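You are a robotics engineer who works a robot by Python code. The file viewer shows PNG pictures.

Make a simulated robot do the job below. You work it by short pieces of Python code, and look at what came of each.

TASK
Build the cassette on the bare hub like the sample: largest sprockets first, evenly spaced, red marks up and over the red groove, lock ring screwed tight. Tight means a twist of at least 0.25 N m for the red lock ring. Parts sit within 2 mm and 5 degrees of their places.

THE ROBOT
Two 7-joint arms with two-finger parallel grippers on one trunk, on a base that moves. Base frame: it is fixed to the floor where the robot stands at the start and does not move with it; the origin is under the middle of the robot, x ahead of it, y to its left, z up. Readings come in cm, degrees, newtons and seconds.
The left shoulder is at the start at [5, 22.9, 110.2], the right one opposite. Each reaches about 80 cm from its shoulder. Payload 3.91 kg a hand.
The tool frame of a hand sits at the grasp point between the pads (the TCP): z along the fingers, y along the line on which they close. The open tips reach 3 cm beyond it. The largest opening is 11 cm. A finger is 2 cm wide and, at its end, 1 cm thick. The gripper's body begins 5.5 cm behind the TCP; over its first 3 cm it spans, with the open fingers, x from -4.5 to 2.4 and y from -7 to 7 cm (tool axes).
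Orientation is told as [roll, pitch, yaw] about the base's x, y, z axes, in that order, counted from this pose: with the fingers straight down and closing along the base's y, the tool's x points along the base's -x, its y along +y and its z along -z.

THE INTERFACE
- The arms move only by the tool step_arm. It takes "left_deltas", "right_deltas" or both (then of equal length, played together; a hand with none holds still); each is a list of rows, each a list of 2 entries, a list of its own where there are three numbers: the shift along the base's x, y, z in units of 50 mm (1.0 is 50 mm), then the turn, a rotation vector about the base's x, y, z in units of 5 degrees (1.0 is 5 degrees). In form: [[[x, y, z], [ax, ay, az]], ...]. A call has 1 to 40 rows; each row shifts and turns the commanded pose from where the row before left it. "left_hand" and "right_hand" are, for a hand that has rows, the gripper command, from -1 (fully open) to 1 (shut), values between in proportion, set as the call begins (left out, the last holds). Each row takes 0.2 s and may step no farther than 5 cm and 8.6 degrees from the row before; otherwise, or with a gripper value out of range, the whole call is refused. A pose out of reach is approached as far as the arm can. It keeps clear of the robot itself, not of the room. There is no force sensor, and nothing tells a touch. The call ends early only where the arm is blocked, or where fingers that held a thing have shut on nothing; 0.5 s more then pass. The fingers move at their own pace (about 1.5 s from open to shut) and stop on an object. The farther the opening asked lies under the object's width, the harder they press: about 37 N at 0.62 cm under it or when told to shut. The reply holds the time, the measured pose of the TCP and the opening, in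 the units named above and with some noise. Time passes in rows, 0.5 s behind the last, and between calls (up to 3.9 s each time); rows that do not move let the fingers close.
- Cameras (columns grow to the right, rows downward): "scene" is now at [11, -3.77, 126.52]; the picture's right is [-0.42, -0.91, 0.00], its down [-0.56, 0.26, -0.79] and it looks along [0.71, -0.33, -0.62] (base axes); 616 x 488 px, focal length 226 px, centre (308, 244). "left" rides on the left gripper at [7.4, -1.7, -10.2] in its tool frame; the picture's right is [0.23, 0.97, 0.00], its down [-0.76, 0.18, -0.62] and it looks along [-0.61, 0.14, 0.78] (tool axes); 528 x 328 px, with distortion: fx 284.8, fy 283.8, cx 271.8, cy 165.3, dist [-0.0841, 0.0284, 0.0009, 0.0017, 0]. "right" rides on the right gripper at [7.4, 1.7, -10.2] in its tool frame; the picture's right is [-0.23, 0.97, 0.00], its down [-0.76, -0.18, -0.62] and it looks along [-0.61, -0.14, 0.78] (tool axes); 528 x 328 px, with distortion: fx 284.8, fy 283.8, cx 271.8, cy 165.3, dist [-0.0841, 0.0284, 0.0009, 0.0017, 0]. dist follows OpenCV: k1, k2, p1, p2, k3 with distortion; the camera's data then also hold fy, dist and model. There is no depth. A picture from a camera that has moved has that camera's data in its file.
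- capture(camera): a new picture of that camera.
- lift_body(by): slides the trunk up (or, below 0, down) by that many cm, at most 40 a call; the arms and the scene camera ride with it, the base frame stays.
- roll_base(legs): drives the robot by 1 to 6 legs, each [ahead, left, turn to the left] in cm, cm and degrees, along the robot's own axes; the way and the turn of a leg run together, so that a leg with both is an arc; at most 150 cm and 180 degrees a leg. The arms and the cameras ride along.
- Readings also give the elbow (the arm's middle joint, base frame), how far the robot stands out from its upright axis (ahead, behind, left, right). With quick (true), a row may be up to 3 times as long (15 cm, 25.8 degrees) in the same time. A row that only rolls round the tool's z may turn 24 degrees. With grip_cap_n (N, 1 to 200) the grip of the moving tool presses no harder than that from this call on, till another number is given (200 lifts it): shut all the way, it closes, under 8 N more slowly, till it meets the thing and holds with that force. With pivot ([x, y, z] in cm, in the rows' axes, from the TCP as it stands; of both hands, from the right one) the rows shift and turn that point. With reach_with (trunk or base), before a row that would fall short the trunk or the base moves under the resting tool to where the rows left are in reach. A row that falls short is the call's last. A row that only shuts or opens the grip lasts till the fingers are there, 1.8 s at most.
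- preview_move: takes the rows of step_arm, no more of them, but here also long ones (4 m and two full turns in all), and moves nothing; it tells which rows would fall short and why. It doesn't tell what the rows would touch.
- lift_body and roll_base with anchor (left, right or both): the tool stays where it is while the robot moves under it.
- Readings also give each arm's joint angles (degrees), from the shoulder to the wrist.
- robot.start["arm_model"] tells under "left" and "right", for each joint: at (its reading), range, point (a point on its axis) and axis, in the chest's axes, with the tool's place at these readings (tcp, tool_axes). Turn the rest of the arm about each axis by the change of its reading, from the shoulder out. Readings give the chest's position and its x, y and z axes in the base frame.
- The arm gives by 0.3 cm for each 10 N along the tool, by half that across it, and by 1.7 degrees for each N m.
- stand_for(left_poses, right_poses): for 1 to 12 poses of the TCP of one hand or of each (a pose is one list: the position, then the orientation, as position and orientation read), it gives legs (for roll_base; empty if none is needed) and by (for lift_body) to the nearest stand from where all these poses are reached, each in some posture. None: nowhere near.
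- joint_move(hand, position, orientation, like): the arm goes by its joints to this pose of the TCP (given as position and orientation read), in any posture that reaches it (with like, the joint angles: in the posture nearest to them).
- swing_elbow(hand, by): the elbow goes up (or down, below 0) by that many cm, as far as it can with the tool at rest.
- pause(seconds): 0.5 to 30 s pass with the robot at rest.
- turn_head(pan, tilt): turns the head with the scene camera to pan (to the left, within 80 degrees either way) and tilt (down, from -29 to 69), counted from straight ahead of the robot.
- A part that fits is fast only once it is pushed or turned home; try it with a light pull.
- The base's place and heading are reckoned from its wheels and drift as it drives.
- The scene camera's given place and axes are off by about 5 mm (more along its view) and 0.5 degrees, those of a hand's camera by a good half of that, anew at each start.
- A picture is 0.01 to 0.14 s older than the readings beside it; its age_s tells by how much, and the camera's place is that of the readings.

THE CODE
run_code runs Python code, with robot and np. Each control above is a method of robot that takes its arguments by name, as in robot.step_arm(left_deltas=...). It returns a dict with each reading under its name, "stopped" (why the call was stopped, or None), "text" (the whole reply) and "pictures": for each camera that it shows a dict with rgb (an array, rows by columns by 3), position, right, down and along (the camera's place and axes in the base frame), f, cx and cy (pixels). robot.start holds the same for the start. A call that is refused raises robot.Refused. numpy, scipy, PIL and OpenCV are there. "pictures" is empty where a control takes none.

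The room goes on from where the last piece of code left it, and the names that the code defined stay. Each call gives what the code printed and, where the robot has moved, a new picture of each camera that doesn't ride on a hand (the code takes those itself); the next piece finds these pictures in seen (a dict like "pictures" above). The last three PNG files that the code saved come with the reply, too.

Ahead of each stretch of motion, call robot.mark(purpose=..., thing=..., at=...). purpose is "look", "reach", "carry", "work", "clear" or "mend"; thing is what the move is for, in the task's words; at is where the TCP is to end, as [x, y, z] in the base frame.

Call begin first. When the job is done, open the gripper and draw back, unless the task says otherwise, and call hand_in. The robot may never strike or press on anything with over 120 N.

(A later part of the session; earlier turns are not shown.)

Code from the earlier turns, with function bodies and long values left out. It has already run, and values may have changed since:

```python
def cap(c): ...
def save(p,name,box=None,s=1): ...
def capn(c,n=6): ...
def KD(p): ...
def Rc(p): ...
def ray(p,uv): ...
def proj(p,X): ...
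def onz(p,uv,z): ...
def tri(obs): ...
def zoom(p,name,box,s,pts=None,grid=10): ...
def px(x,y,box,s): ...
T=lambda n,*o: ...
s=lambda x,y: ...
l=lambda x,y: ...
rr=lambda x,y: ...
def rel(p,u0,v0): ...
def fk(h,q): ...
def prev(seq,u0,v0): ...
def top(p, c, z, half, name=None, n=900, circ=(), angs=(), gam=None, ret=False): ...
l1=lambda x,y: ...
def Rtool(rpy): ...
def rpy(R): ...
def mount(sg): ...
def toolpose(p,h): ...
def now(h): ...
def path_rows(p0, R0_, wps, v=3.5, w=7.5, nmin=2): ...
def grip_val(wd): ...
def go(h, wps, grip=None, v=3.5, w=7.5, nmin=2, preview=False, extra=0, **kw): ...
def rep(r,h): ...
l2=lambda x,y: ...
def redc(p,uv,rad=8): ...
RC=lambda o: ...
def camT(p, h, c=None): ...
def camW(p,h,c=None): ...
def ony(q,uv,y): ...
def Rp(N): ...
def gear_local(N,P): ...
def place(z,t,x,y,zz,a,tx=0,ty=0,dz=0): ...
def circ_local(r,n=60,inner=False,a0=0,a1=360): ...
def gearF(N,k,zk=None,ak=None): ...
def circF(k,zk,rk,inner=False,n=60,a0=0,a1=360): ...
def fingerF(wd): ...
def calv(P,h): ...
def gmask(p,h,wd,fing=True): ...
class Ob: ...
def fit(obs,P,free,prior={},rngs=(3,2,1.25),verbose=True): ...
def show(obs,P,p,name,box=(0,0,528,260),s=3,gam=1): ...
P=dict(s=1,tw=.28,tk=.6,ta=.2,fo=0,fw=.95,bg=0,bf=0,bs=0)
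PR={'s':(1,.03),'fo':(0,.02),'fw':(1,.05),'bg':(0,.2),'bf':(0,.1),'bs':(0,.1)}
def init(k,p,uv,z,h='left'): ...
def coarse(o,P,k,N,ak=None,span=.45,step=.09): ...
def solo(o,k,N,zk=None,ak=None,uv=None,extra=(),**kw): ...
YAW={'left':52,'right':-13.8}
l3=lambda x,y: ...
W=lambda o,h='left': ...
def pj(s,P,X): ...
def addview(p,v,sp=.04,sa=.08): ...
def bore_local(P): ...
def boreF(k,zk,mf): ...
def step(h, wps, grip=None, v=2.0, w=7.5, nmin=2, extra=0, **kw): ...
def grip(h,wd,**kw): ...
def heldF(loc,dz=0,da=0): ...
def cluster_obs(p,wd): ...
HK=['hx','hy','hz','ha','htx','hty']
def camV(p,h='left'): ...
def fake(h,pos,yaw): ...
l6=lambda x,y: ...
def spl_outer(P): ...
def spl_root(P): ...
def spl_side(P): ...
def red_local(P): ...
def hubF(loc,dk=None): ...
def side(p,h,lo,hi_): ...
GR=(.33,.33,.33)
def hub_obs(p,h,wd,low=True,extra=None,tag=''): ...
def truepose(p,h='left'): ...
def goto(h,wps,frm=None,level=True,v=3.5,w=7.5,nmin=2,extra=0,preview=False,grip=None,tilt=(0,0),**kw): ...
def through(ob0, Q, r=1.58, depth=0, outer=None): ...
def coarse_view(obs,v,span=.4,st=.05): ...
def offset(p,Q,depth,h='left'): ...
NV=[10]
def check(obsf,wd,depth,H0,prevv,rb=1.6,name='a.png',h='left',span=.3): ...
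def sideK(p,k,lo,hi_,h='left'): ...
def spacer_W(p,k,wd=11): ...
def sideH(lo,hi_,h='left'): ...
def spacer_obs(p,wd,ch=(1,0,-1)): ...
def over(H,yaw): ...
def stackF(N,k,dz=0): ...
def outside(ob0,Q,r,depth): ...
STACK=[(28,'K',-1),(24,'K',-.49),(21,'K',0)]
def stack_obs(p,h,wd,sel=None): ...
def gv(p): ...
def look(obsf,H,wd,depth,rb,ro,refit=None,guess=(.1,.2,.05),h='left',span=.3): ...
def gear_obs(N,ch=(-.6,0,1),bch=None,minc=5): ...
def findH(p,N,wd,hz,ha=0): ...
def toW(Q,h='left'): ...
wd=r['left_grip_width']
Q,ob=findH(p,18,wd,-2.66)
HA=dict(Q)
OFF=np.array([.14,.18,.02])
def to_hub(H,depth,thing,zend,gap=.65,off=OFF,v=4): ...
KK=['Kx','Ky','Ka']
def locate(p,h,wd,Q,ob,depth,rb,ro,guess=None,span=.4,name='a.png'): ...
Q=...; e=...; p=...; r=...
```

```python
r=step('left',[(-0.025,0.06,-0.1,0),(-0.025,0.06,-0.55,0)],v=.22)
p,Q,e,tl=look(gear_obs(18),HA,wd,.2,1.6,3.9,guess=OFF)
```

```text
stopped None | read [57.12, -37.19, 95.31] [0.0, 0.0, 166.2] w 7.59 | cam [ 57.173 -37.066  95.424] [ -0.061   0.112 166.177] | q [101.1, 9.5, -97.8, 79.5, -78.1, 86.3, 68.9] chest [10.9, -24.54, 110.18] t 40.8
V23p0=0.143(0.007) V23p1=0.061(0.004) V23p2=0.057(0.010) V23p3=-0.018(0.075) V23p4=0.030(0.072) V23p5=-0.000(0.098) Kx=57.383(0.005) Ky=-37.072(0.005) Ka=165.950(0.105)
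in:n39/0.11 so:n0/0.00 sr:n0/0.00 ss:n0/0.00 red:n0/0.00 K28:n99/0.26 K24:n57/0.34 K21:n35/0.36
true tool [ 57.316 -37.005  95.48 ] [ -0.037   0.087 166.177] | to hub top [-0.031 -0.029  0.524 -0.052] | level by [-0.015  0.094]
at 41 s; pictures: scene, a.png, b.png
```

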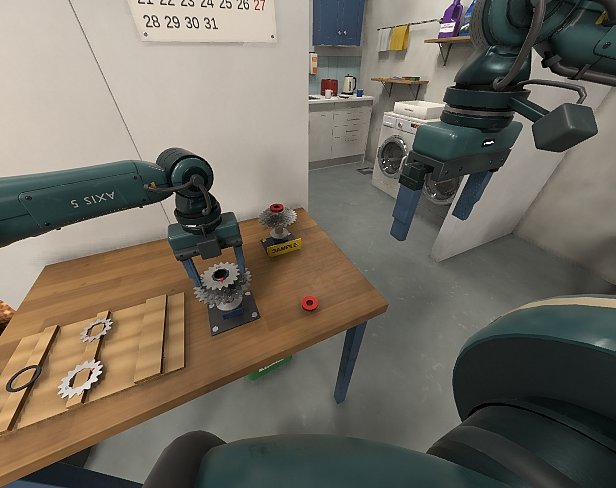

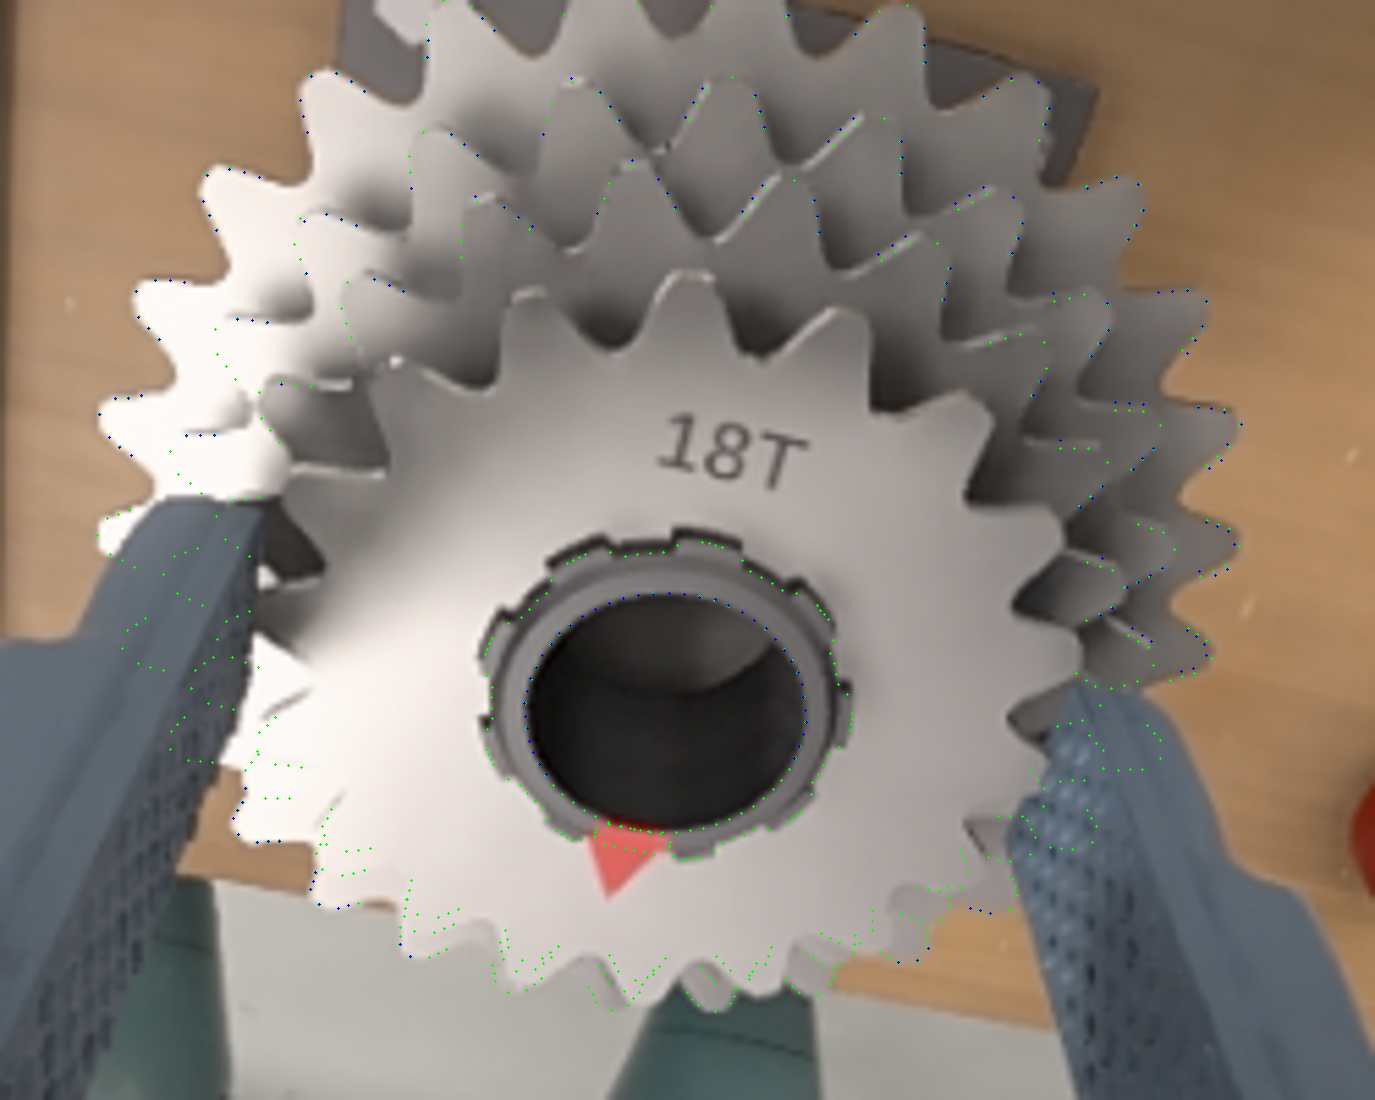

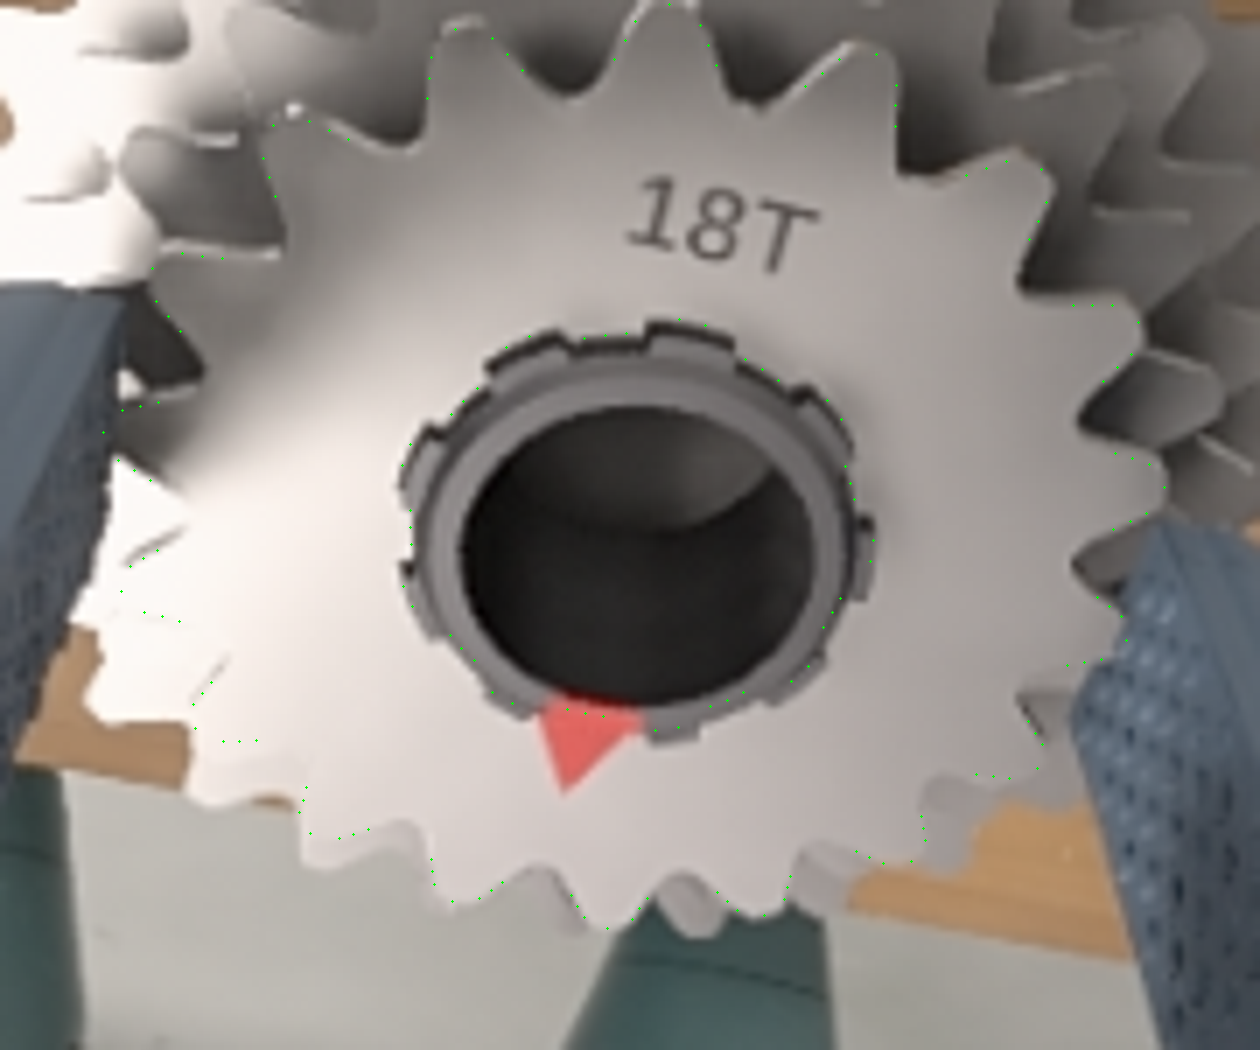

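```python
r=step('left',[(-0.02,-0.02,-0.58,0)],v=.5)
robot.mark(purpose='clear',thing='18T sprocket',at=[57.3,-37.0,98.5])
r=grip('left',8.8)
def seated(N,k,z,wd,h='left',guess=OFF):
    p=capn(h);Hh,ks=locate(p,h,wd,None,None,0,3,0,guess,.3,None)
    P.update({k+'x':P['Hx'],k+'y':P['Hy'],k+'z':z,k+'a':P['Ha']})
    o=Ob(p,h,stackF(N,k),ch=GR,wd=wd,bias='bg',minc=8,sig=.4,name=k);fit([o],P,[k+c for c in 'xyza'],{},rngs=(2.5,1.25))
    show(Hh+[o],P,p,'a.png',(150,0,400,200),5.5,.8);return p
p=seated(18,'M',92.25,8.8)
```

```text
stopped None | read [57.25, -37.2, 94.85] [0.0, 0.0, 166.2] w 7.59 | cam [ 57.237 -37.173  94.878] [ -0.033   0.083 166.125] | q [100.6, 9.4, -98.1, 79.7, -78.5, 85.8, 69.1] chest [10.91, -24.54, 110.18] t 41.7
stopped None | read [57.25, -37.2, 94.84] [0.0, 0.0, 165.9] w 8.79 | cam [ 57.043 -37.151  94.684] [ -0.069   0.106 165.851] | q [100.6, 9.4, -98.1, 79.7, -78.5, 85.8, 68.8] chest [10.91, -24.53, 110.18] t 42.6
V24p0=0.260(0.005) V24p1=0.153(0.003) V24p2=0.205(0.008) V24p3=0.004(0.065) V24p4=-0.001(0.059) V24p5=0.027(0.090) Kx=57.383(0.004) Ky=-37.078(0.004) Ka=165.915(0.094)
in:n60/0.13 so:n17/0.15 sr:n12/0.09 ss:n5/0.04 red:n17/0.17 K28:n128/0.27 K24:n71/0.43 K21:n74/0.38
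Mx=57.395(0.010) My=-37.028(0.004) Mz=92.248(0.017) Ma=165.895(0.065)
M:n93/0.39
at 43 s; pictures: scene, a.png
```

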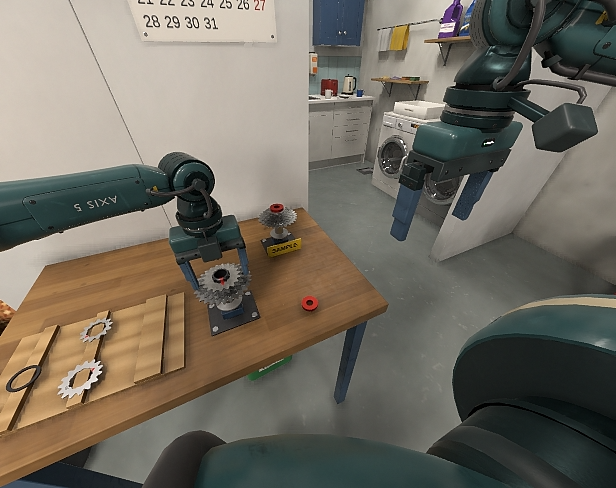

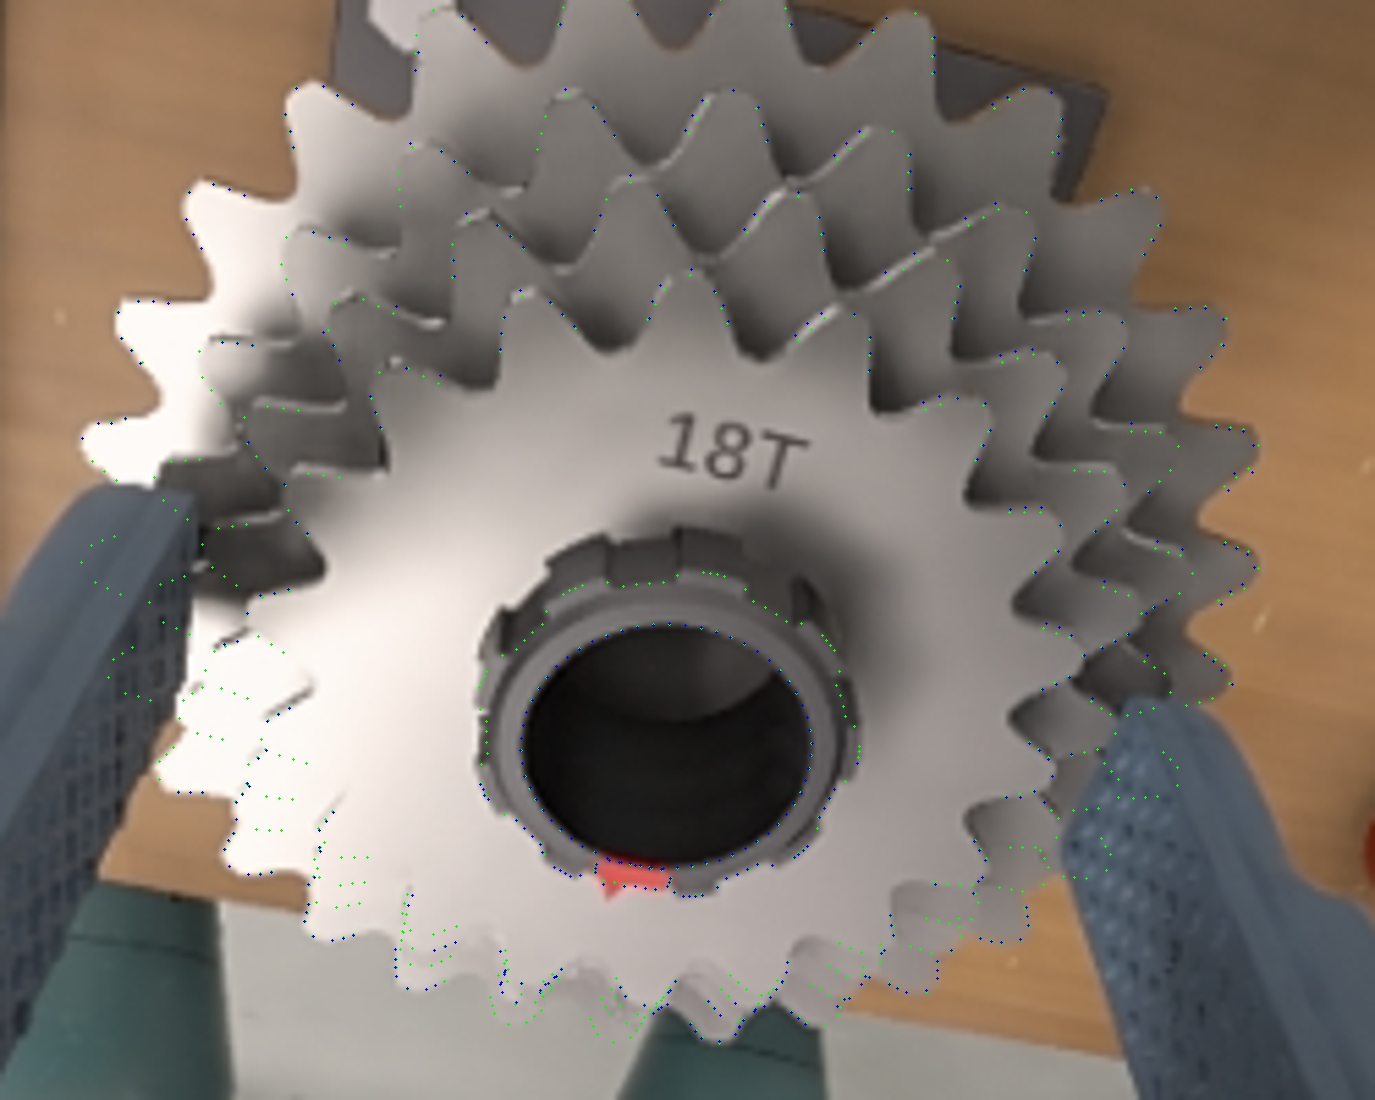

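```python
STACK.append((18,'M',0))
robot.mark(purpose='reach',thing='second spacer',at=[66.45,-1.3,84.8])
t,_=truepose(p)
r=goto('left',[(t[0],t[1],97.5,166),(58.8,-31,98.5,166),(65.2,-6,92,166),(66.45,-1.2,87.1,166)],frm=(t,toolpose(p,'left')[1]),level=False,v=4.5)
def findS(p,wd,hz):
    Q=dict(P);Q.update(hx=0,hy=0,hz=hz,ha=0,htx=0,hty=0,bs=0);ob=spacer_obs(p,wd)
    for o in ob:o.bias='bs'
    coarse(ob[0],Q,'h',0,'ha');fit(ob,Q,['hx','hy','hz','bs']);show(ob,Q,p,'a.png',(170,30,370,180),6);return Q,ob
p=capn('left');Q,ob=findS(p,8.8,-4.9)
```

```text
stopped None | read [66.07, -1.42, 86.99] [0.0, -0.1, 165.9] w 8.79 | cam [66.054 -1.457 87.306] [ -0.024  -0.051 165.96 ] | q [95.7, 61.1, -105.0, 92.6, -87.7, 80.0, 30.7] chest [10.91, -24.53, 110.15] t 45.5
hx=-0.370(0.006) hy=-0.288(0.003) hz=-5.010(0.013) bs=-0.011(0.029)
of:n38/0.17 on:n26/0.29 in:n28/0.20 if:n36/0.18
at 45 s; pictures: scene, a.png
```

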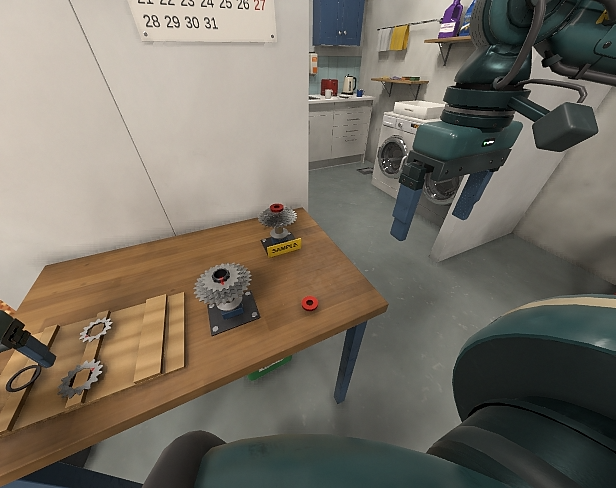

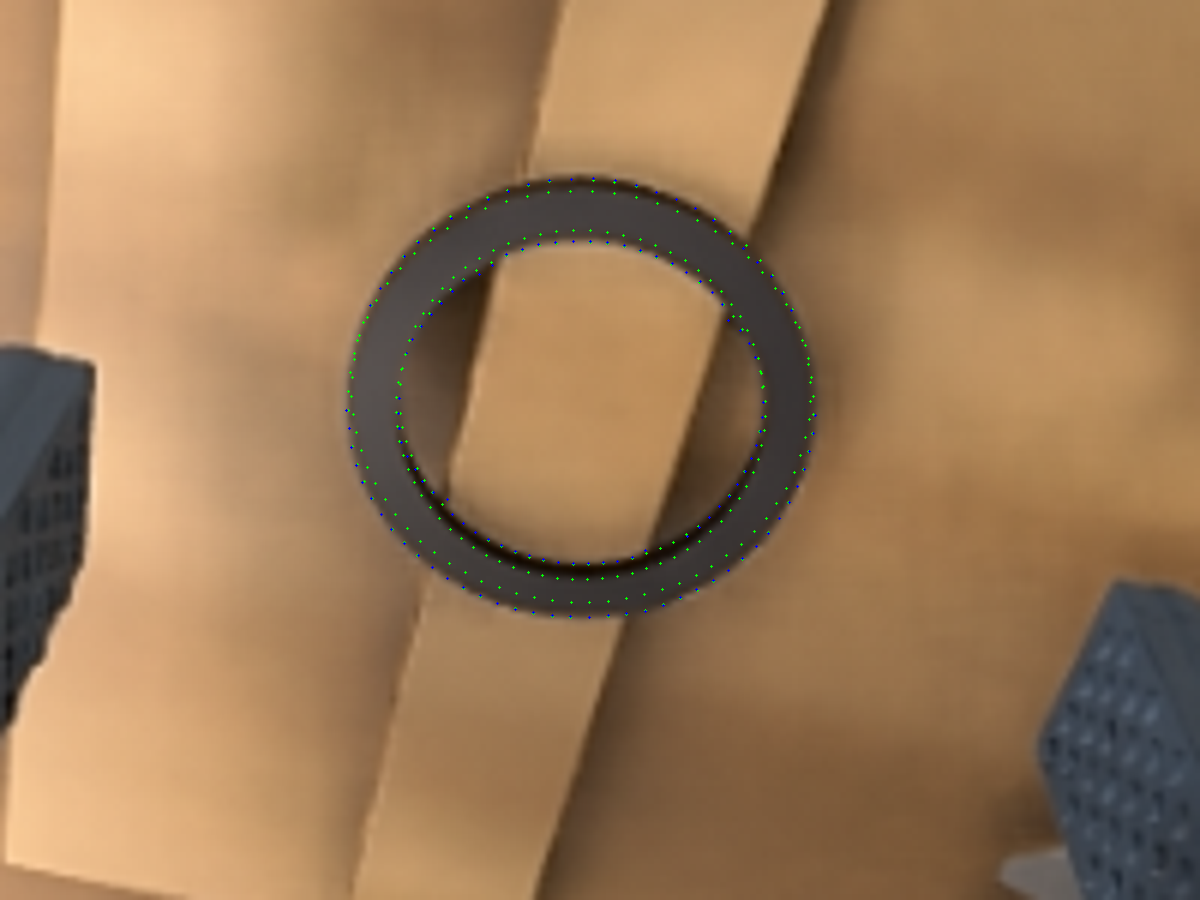

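```python
d=toW(Q)
r=step('left',[(d[0]*.85,d[1]*.85,-1.5,0),(d[0],d[1],Q['hz']+2.58,0)],v=1.0,grip=5.6)
p=capn('left');Q,ob=findS(p,5.6,-2.62);HS0=dict(Q)
if -2.72<Q['hz']<-2.5 and abs(Q['hx'])<.25 and abs(Q['hy'])<.2:
    r=grip('left',0,grip_cap_n=25);p=capn('left');Q,ob=findS(p,4.4,-2.62);HS=dict(Q)
```

```text
stopped None | read [66.64, -1.3, 84.57] [0.0, -0.1, 165.9] w 5.58 | cam [66.532 -1.105 84.652] [ -0.109   0.034 165.878] | q [92.6, 59.8, -105.5, 90.0, -88.7, 76.8, 29.6] chest [10.92, -24.54, 110.15] t 46.9
hx=0.179(0.006) hy=0.021(0.003) hz=-2.467(0.010) bs=-0.003(0.030)
of:n38/0.12 on:n26/0.51 in:n28/0.09 if:n35/0.31
at 47 s; pictures: scene, a.png
```

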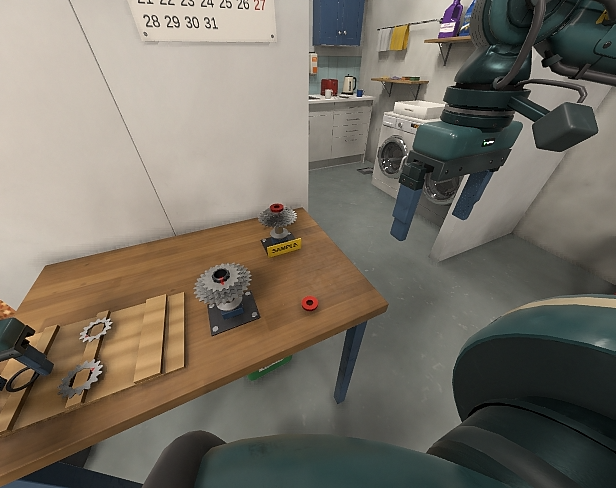

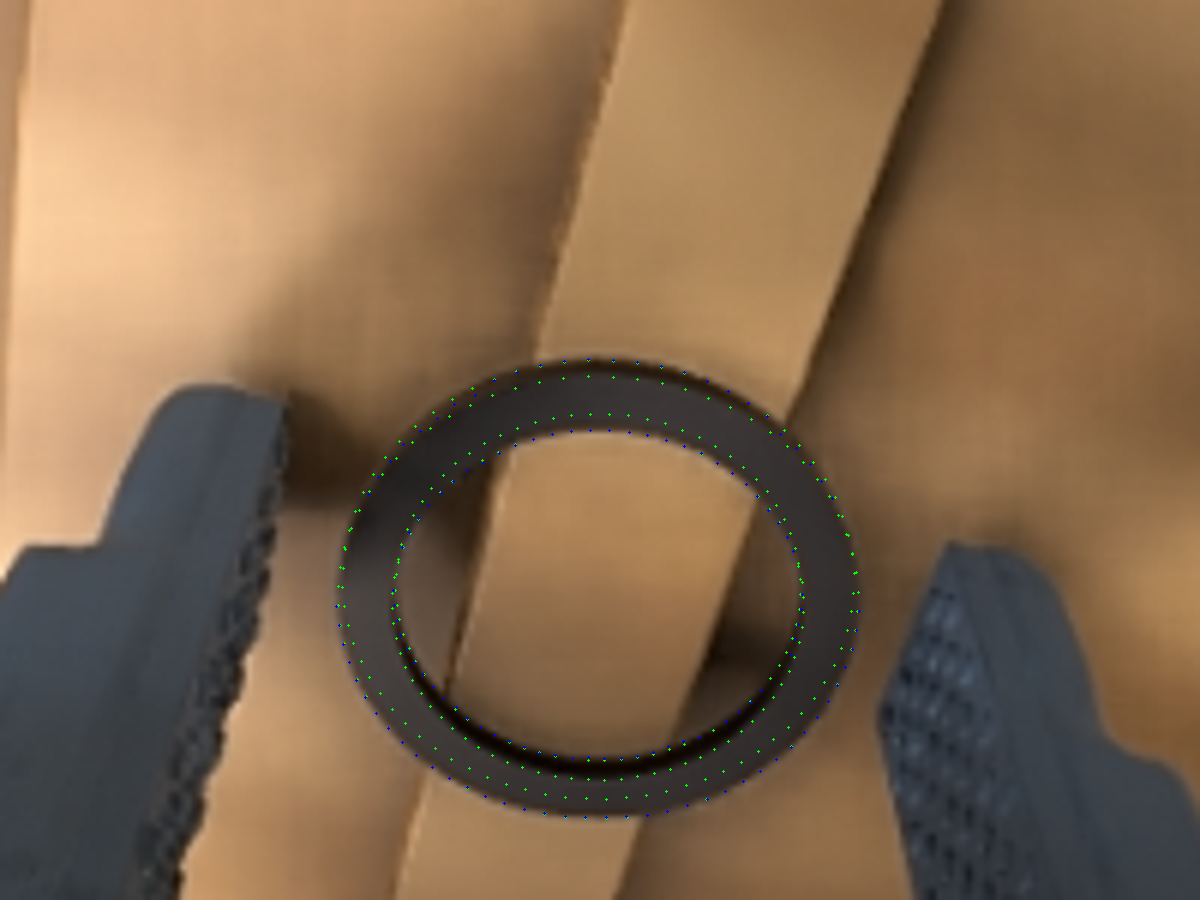

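```python
r=grip('left',0,grip_cap_n=25);p=capn('left');Q,ob=findS(p,4.4,-2.47);HS=dict(Q)
for k in('hx','hz'):HS[k]=(HS[k]+HS0[k])/2
if 4.2<r['left_grip_width']<4.5:
    HS['ha']=P['Ha']-166
    r=to_hub(HS,.3,'second spacer',95.3,gap=.7)
    p,Q,e,tl=look(lambda p,w:spacer_obs(p,w,GR),HS,4.4,.3,1.75,2.2,guess=OFF)
```

```text
stopped None | read [66.62, -1.28, 84.61] [0.0, 0.0, 165.9] w 4.41 | cam [66.516 -1.087 84.689] [ -0.109   0.058 165.889] | q [92.6, 59.9, -105.5, 90.1, -88.7, 76.8, 29.7] chest [10.87, -24.44, 110.08] t 47.9
hx=0.147(0.007) hy=-0.006(0.004) hz=-2.506(0.012) bs=-0.018(0.034)
of:n25/0.06 on:n18/0.31 in:n28/0.17 if:n32/0.37
stopped None | read [57.52, -37.39, 96.47] [0.0, 0.0, 166.0] w 4.41 | cam [ 57.598 -37.363  96.587] [ -0.05    0.086 165.995] | q [101.9, 8.8, -97.0, 77.7, -77.4, 87.6, 67.6] chest [10.87, -24.44, 110.13] t 50.9
V25p0=0.149(0.006) V25p1=0.164(0.005) V25p2=0.007(0.008) V25p3=-0.032(0.066) V25p4=-0.012(0.063) V25p5=-0.068(0.062) Kx=57.381(0.004) Ky=-37.081(0.004) Ka=165.907(0.066)
in:n55/0.11 so:n17/0.13 sr:n12/0.16 ss:n5/0.10 red:n11/0.32 K28:n130/0.20 K24:n75/0.35 K21:n71/0.18 K18:n56/0.32
true tool [ 57.747 -37.199  96.595] [ -0.022   0.106 165.927] | to hub top [-0.239  0.101 -0.657  0.073] | level by [0.005 0.108]
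at 51 s; pictures: scene, a.png, b.png
```

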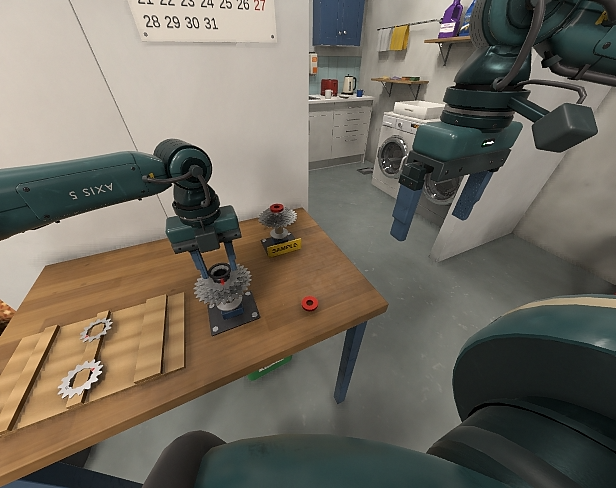

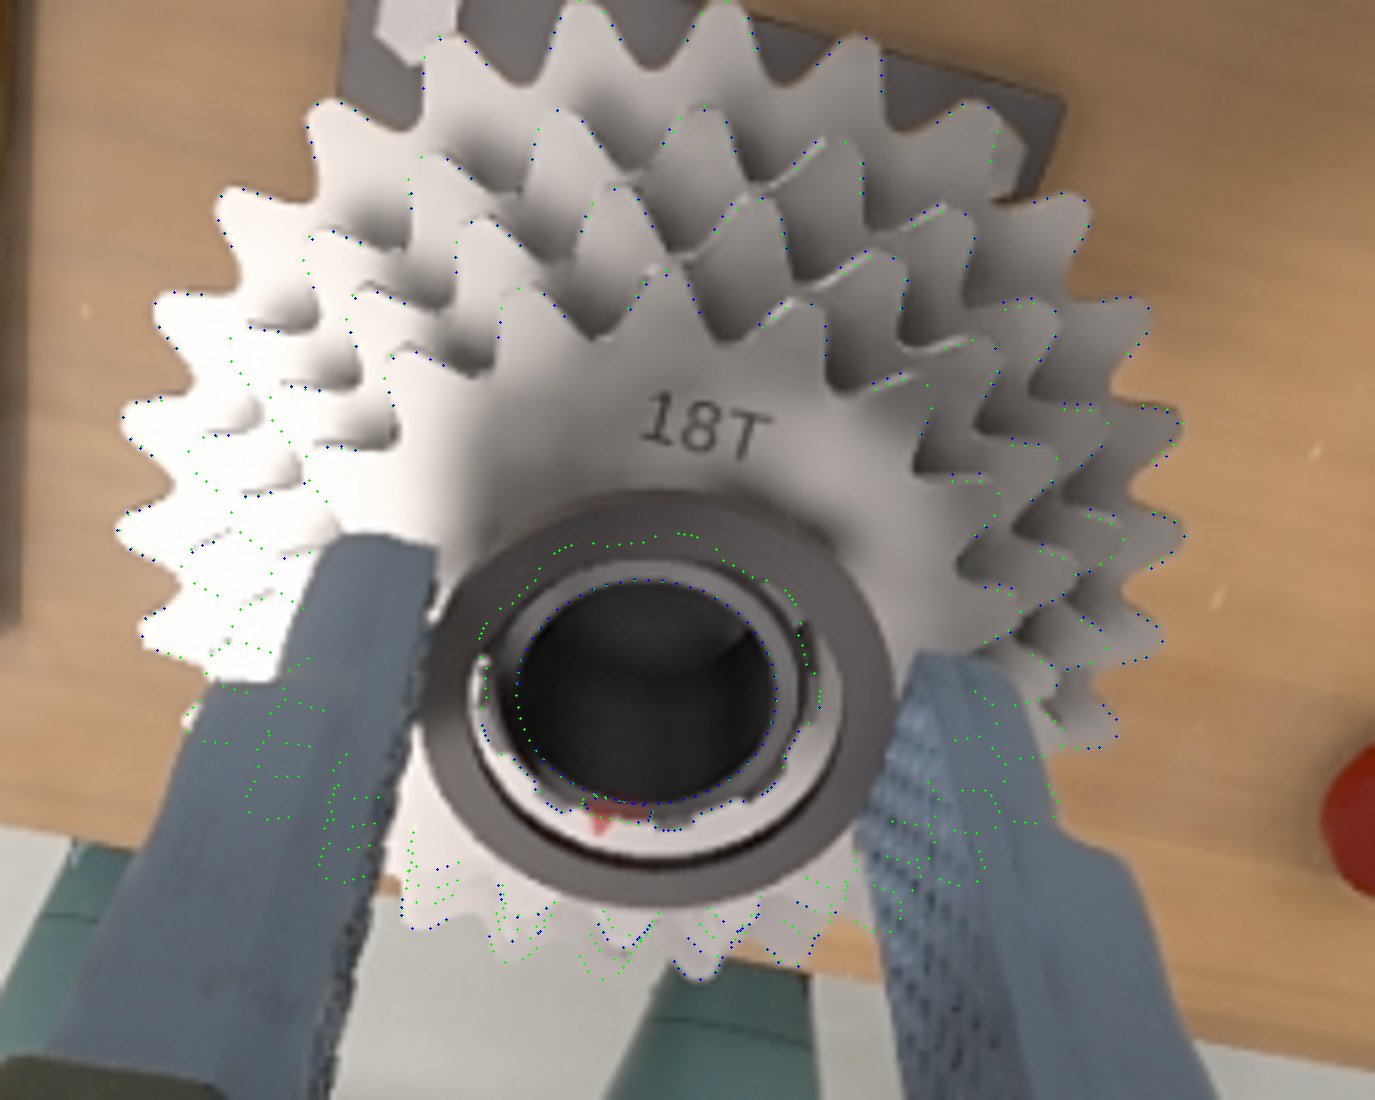

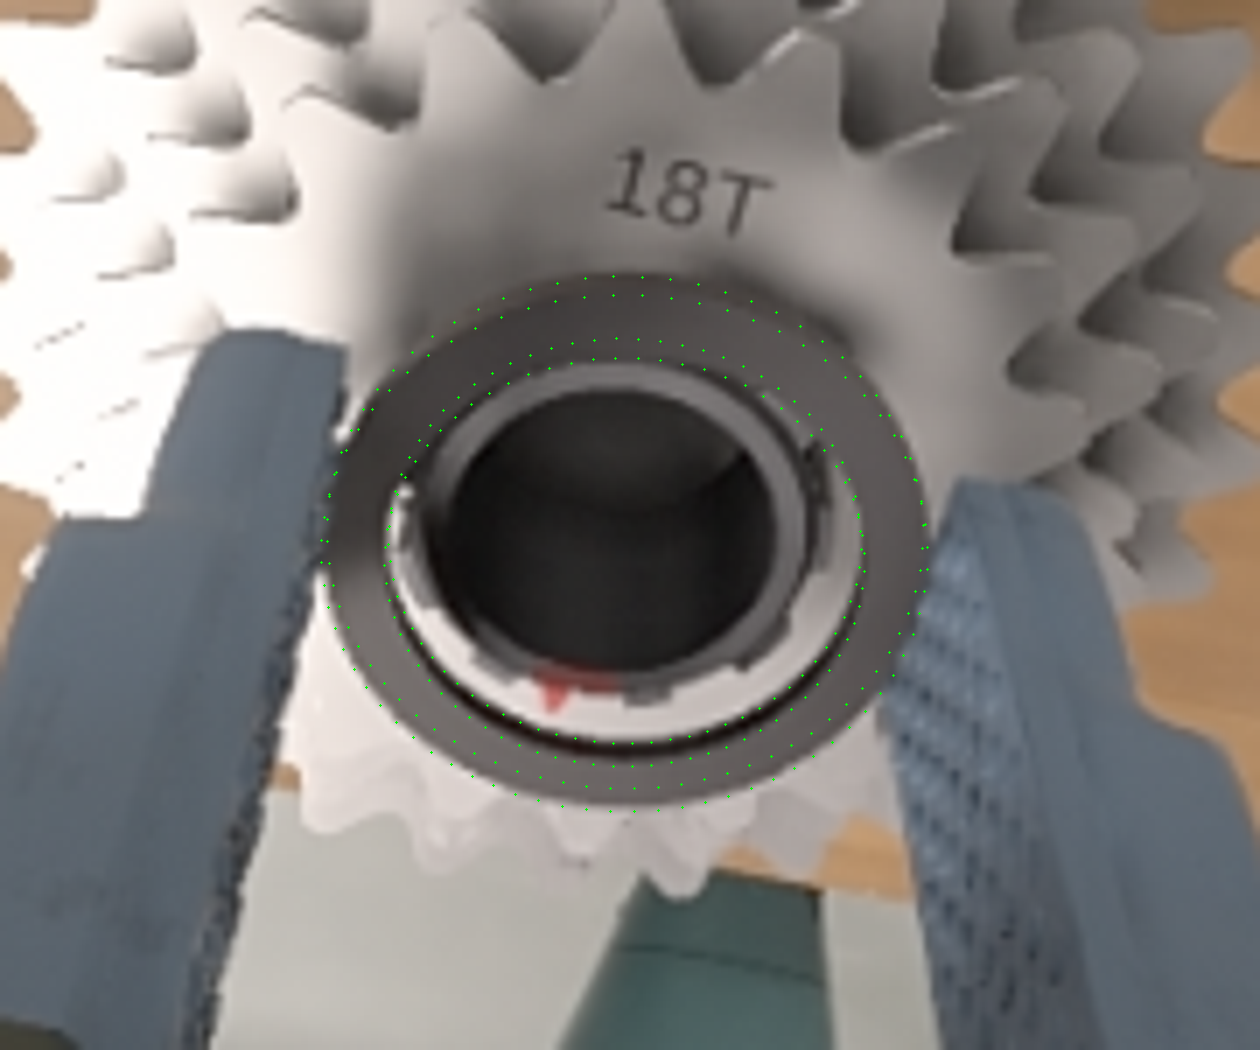

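```python
ob=spacer_obs(p,4.4,GR);Q['bs']=0
for o in ob:o.bias='bs'
fit(ob,Q,['hx','hy','hz','hty','bs'],{'hx':(HS['hx'],.015),'hz':(HS['hz'],.025)},rngs=(1.5,1.25))
HS.update({k:Q[k] for k in HK});e,tl=offset(p,Q,.3)
r=step('left',[(e[0]*.8,e[1]*.8,e[2]*.5,0),(e[0]*.85,e[1]*.85,e[2]+.05,0)],v=.4)
p,Q,e,tl=look(lambda p,w:spacer_obs(p,w,GR),HS,4.4,.3,1.75,2.2,guess=OFF)
```

```text
hx=0.137(0.009) hy=-0.007(0.004) hz=-2.493(0.016) hty=0.262(0.271) bs=0.083(0.034)
of:n25/0.11 on:n12/0.34 in:n21/1.11 if:n38/0.10
true tool [ 57.747 -37.199  96.595] [ -0.022   0.106 165.927] | to hub top [-0.265  0.106 -0.651  0.073] | level by [0.068 0.361]
stopped None | read [57.37, -37.38, 95.81] [0.0, 0.0, 165.9] w 4.41 | cam [ 57.454 -37.288  95.851] [ -0.076   0.05  165.852] | q [101.4, 9.0, -97.3, 78.5, -77.8, 87.0, 68.2] chest [10.87, -24.44, 110.13] t 51.7
V26p0=0.068(0.005) V26p1=0.130(0.004) V26p2=0.131(0.007) V26p3=-0.104(0.064) V26p4=0.002(0.061) V26p5=-0.003(0.058) Kx=57.377(0.004) Ky=-37.082(0.004) Ka=165.854(0.063)
in:n60/0.09 so:n9/0.13 sr:n12/0.17 ss:n5/0.11 red:n16/0.25 K28:n126/0.19 K24:n85/0.31 K21:n76/0.25 K18:n61/0.34
true tool [ 57.522 -37.158  95.982] [  0.025   0.073 165.849] | to hub top [-0.038  0.066 -0.038  0.151] | level by [0.106 0.319]
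at 52 s; pictures: scene, a.png, b.png
```

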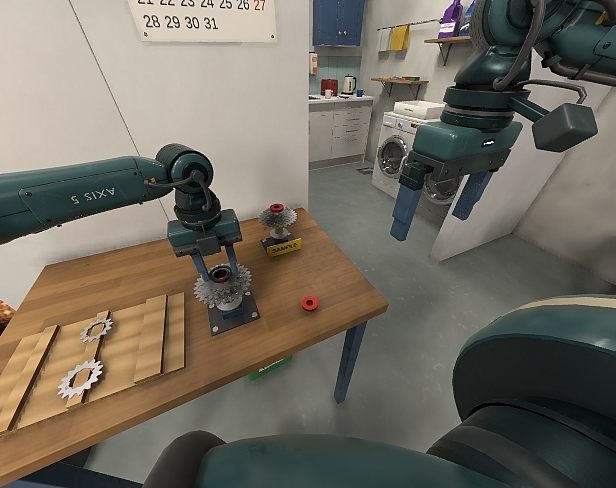

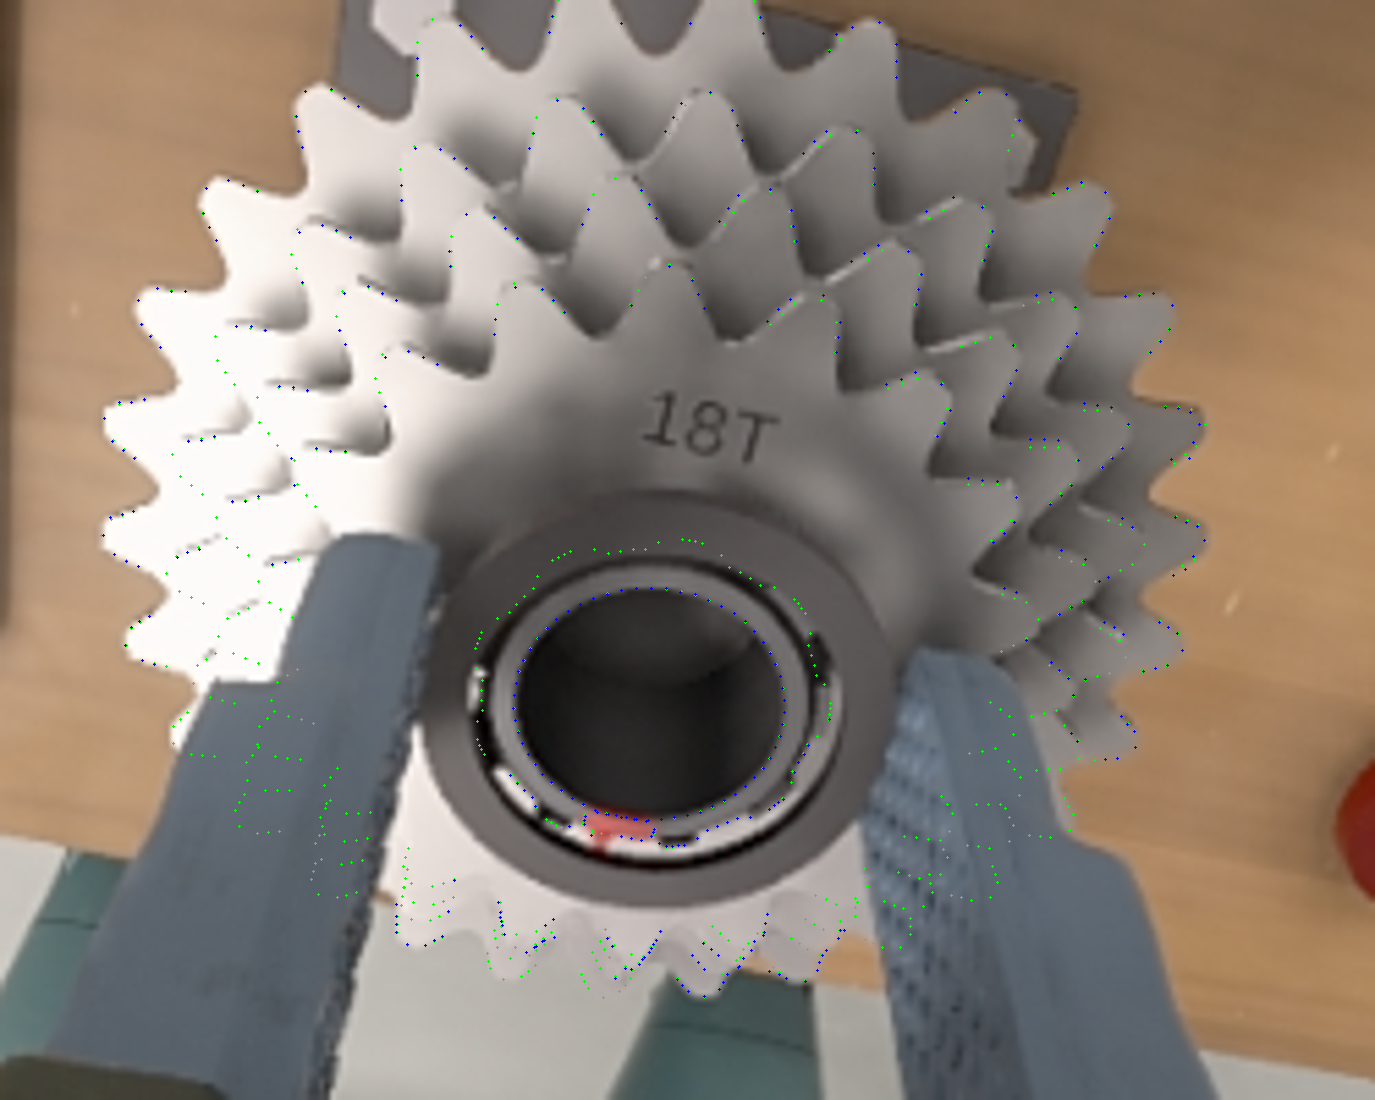

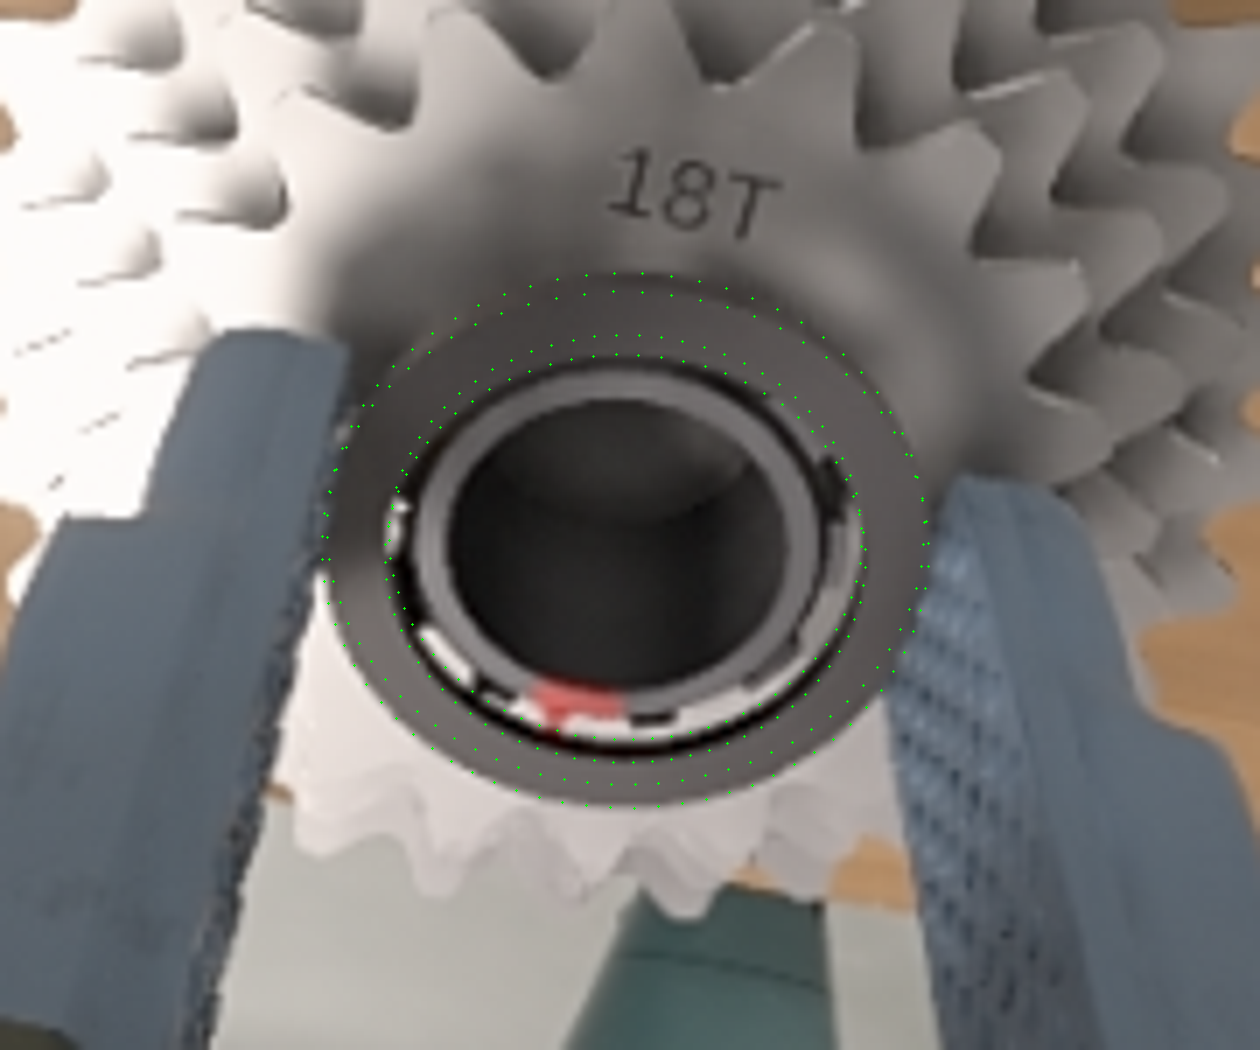

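```python
r=step('left',[(-0.02,0.05,-0.1,0),(-0.02,0.05,-0.66,0)],v=.22)
p,Q,e,tl=look(lambda p,w:spacer_obs(p,w,GR),HS,4.4,.3,1.75,2.2,guess=OFF)
```

```text
stopped None | read [57.34, -37.18, 95.16] [-0.1, 0.1, 166.0] w 4.41 | cam [ 57.352 -37.357  95.39 ] [ -0.089   0.212 165.958] | q [100.9, 9.1, -97.7, 79.0, -78.4, 86.4, 68.6] chest [10.89, -24.44, 110.13] t 52.9
V27p0=0.141(0.005) V27p1=0.247(0.004) V27p2=0.005(0.007) V27p3=-0.053(0.061) V27p4=0.033(0.059) V27p5=-0.066(0.061) Kx=57.371(0.004) Ky=-37.085(0.004) Ka=165.840(0.065)
in:n50/0.12 so:n0/0.00 sr:n0/0.00 ss:n0/0.00 red:n0/0.00 K28:n127/0.21 K24:n72/0.28 K21:n66/0.17 K18:n67/0.38
true tool [ 57.493 -37.11   95.395] [ -0.03    0.194 165.892] | to hub top [-0.016  0.017  0.55   0.108] | level by [0.082 0.449]
at 53 s; pictures: scene, a.png, b.png
```

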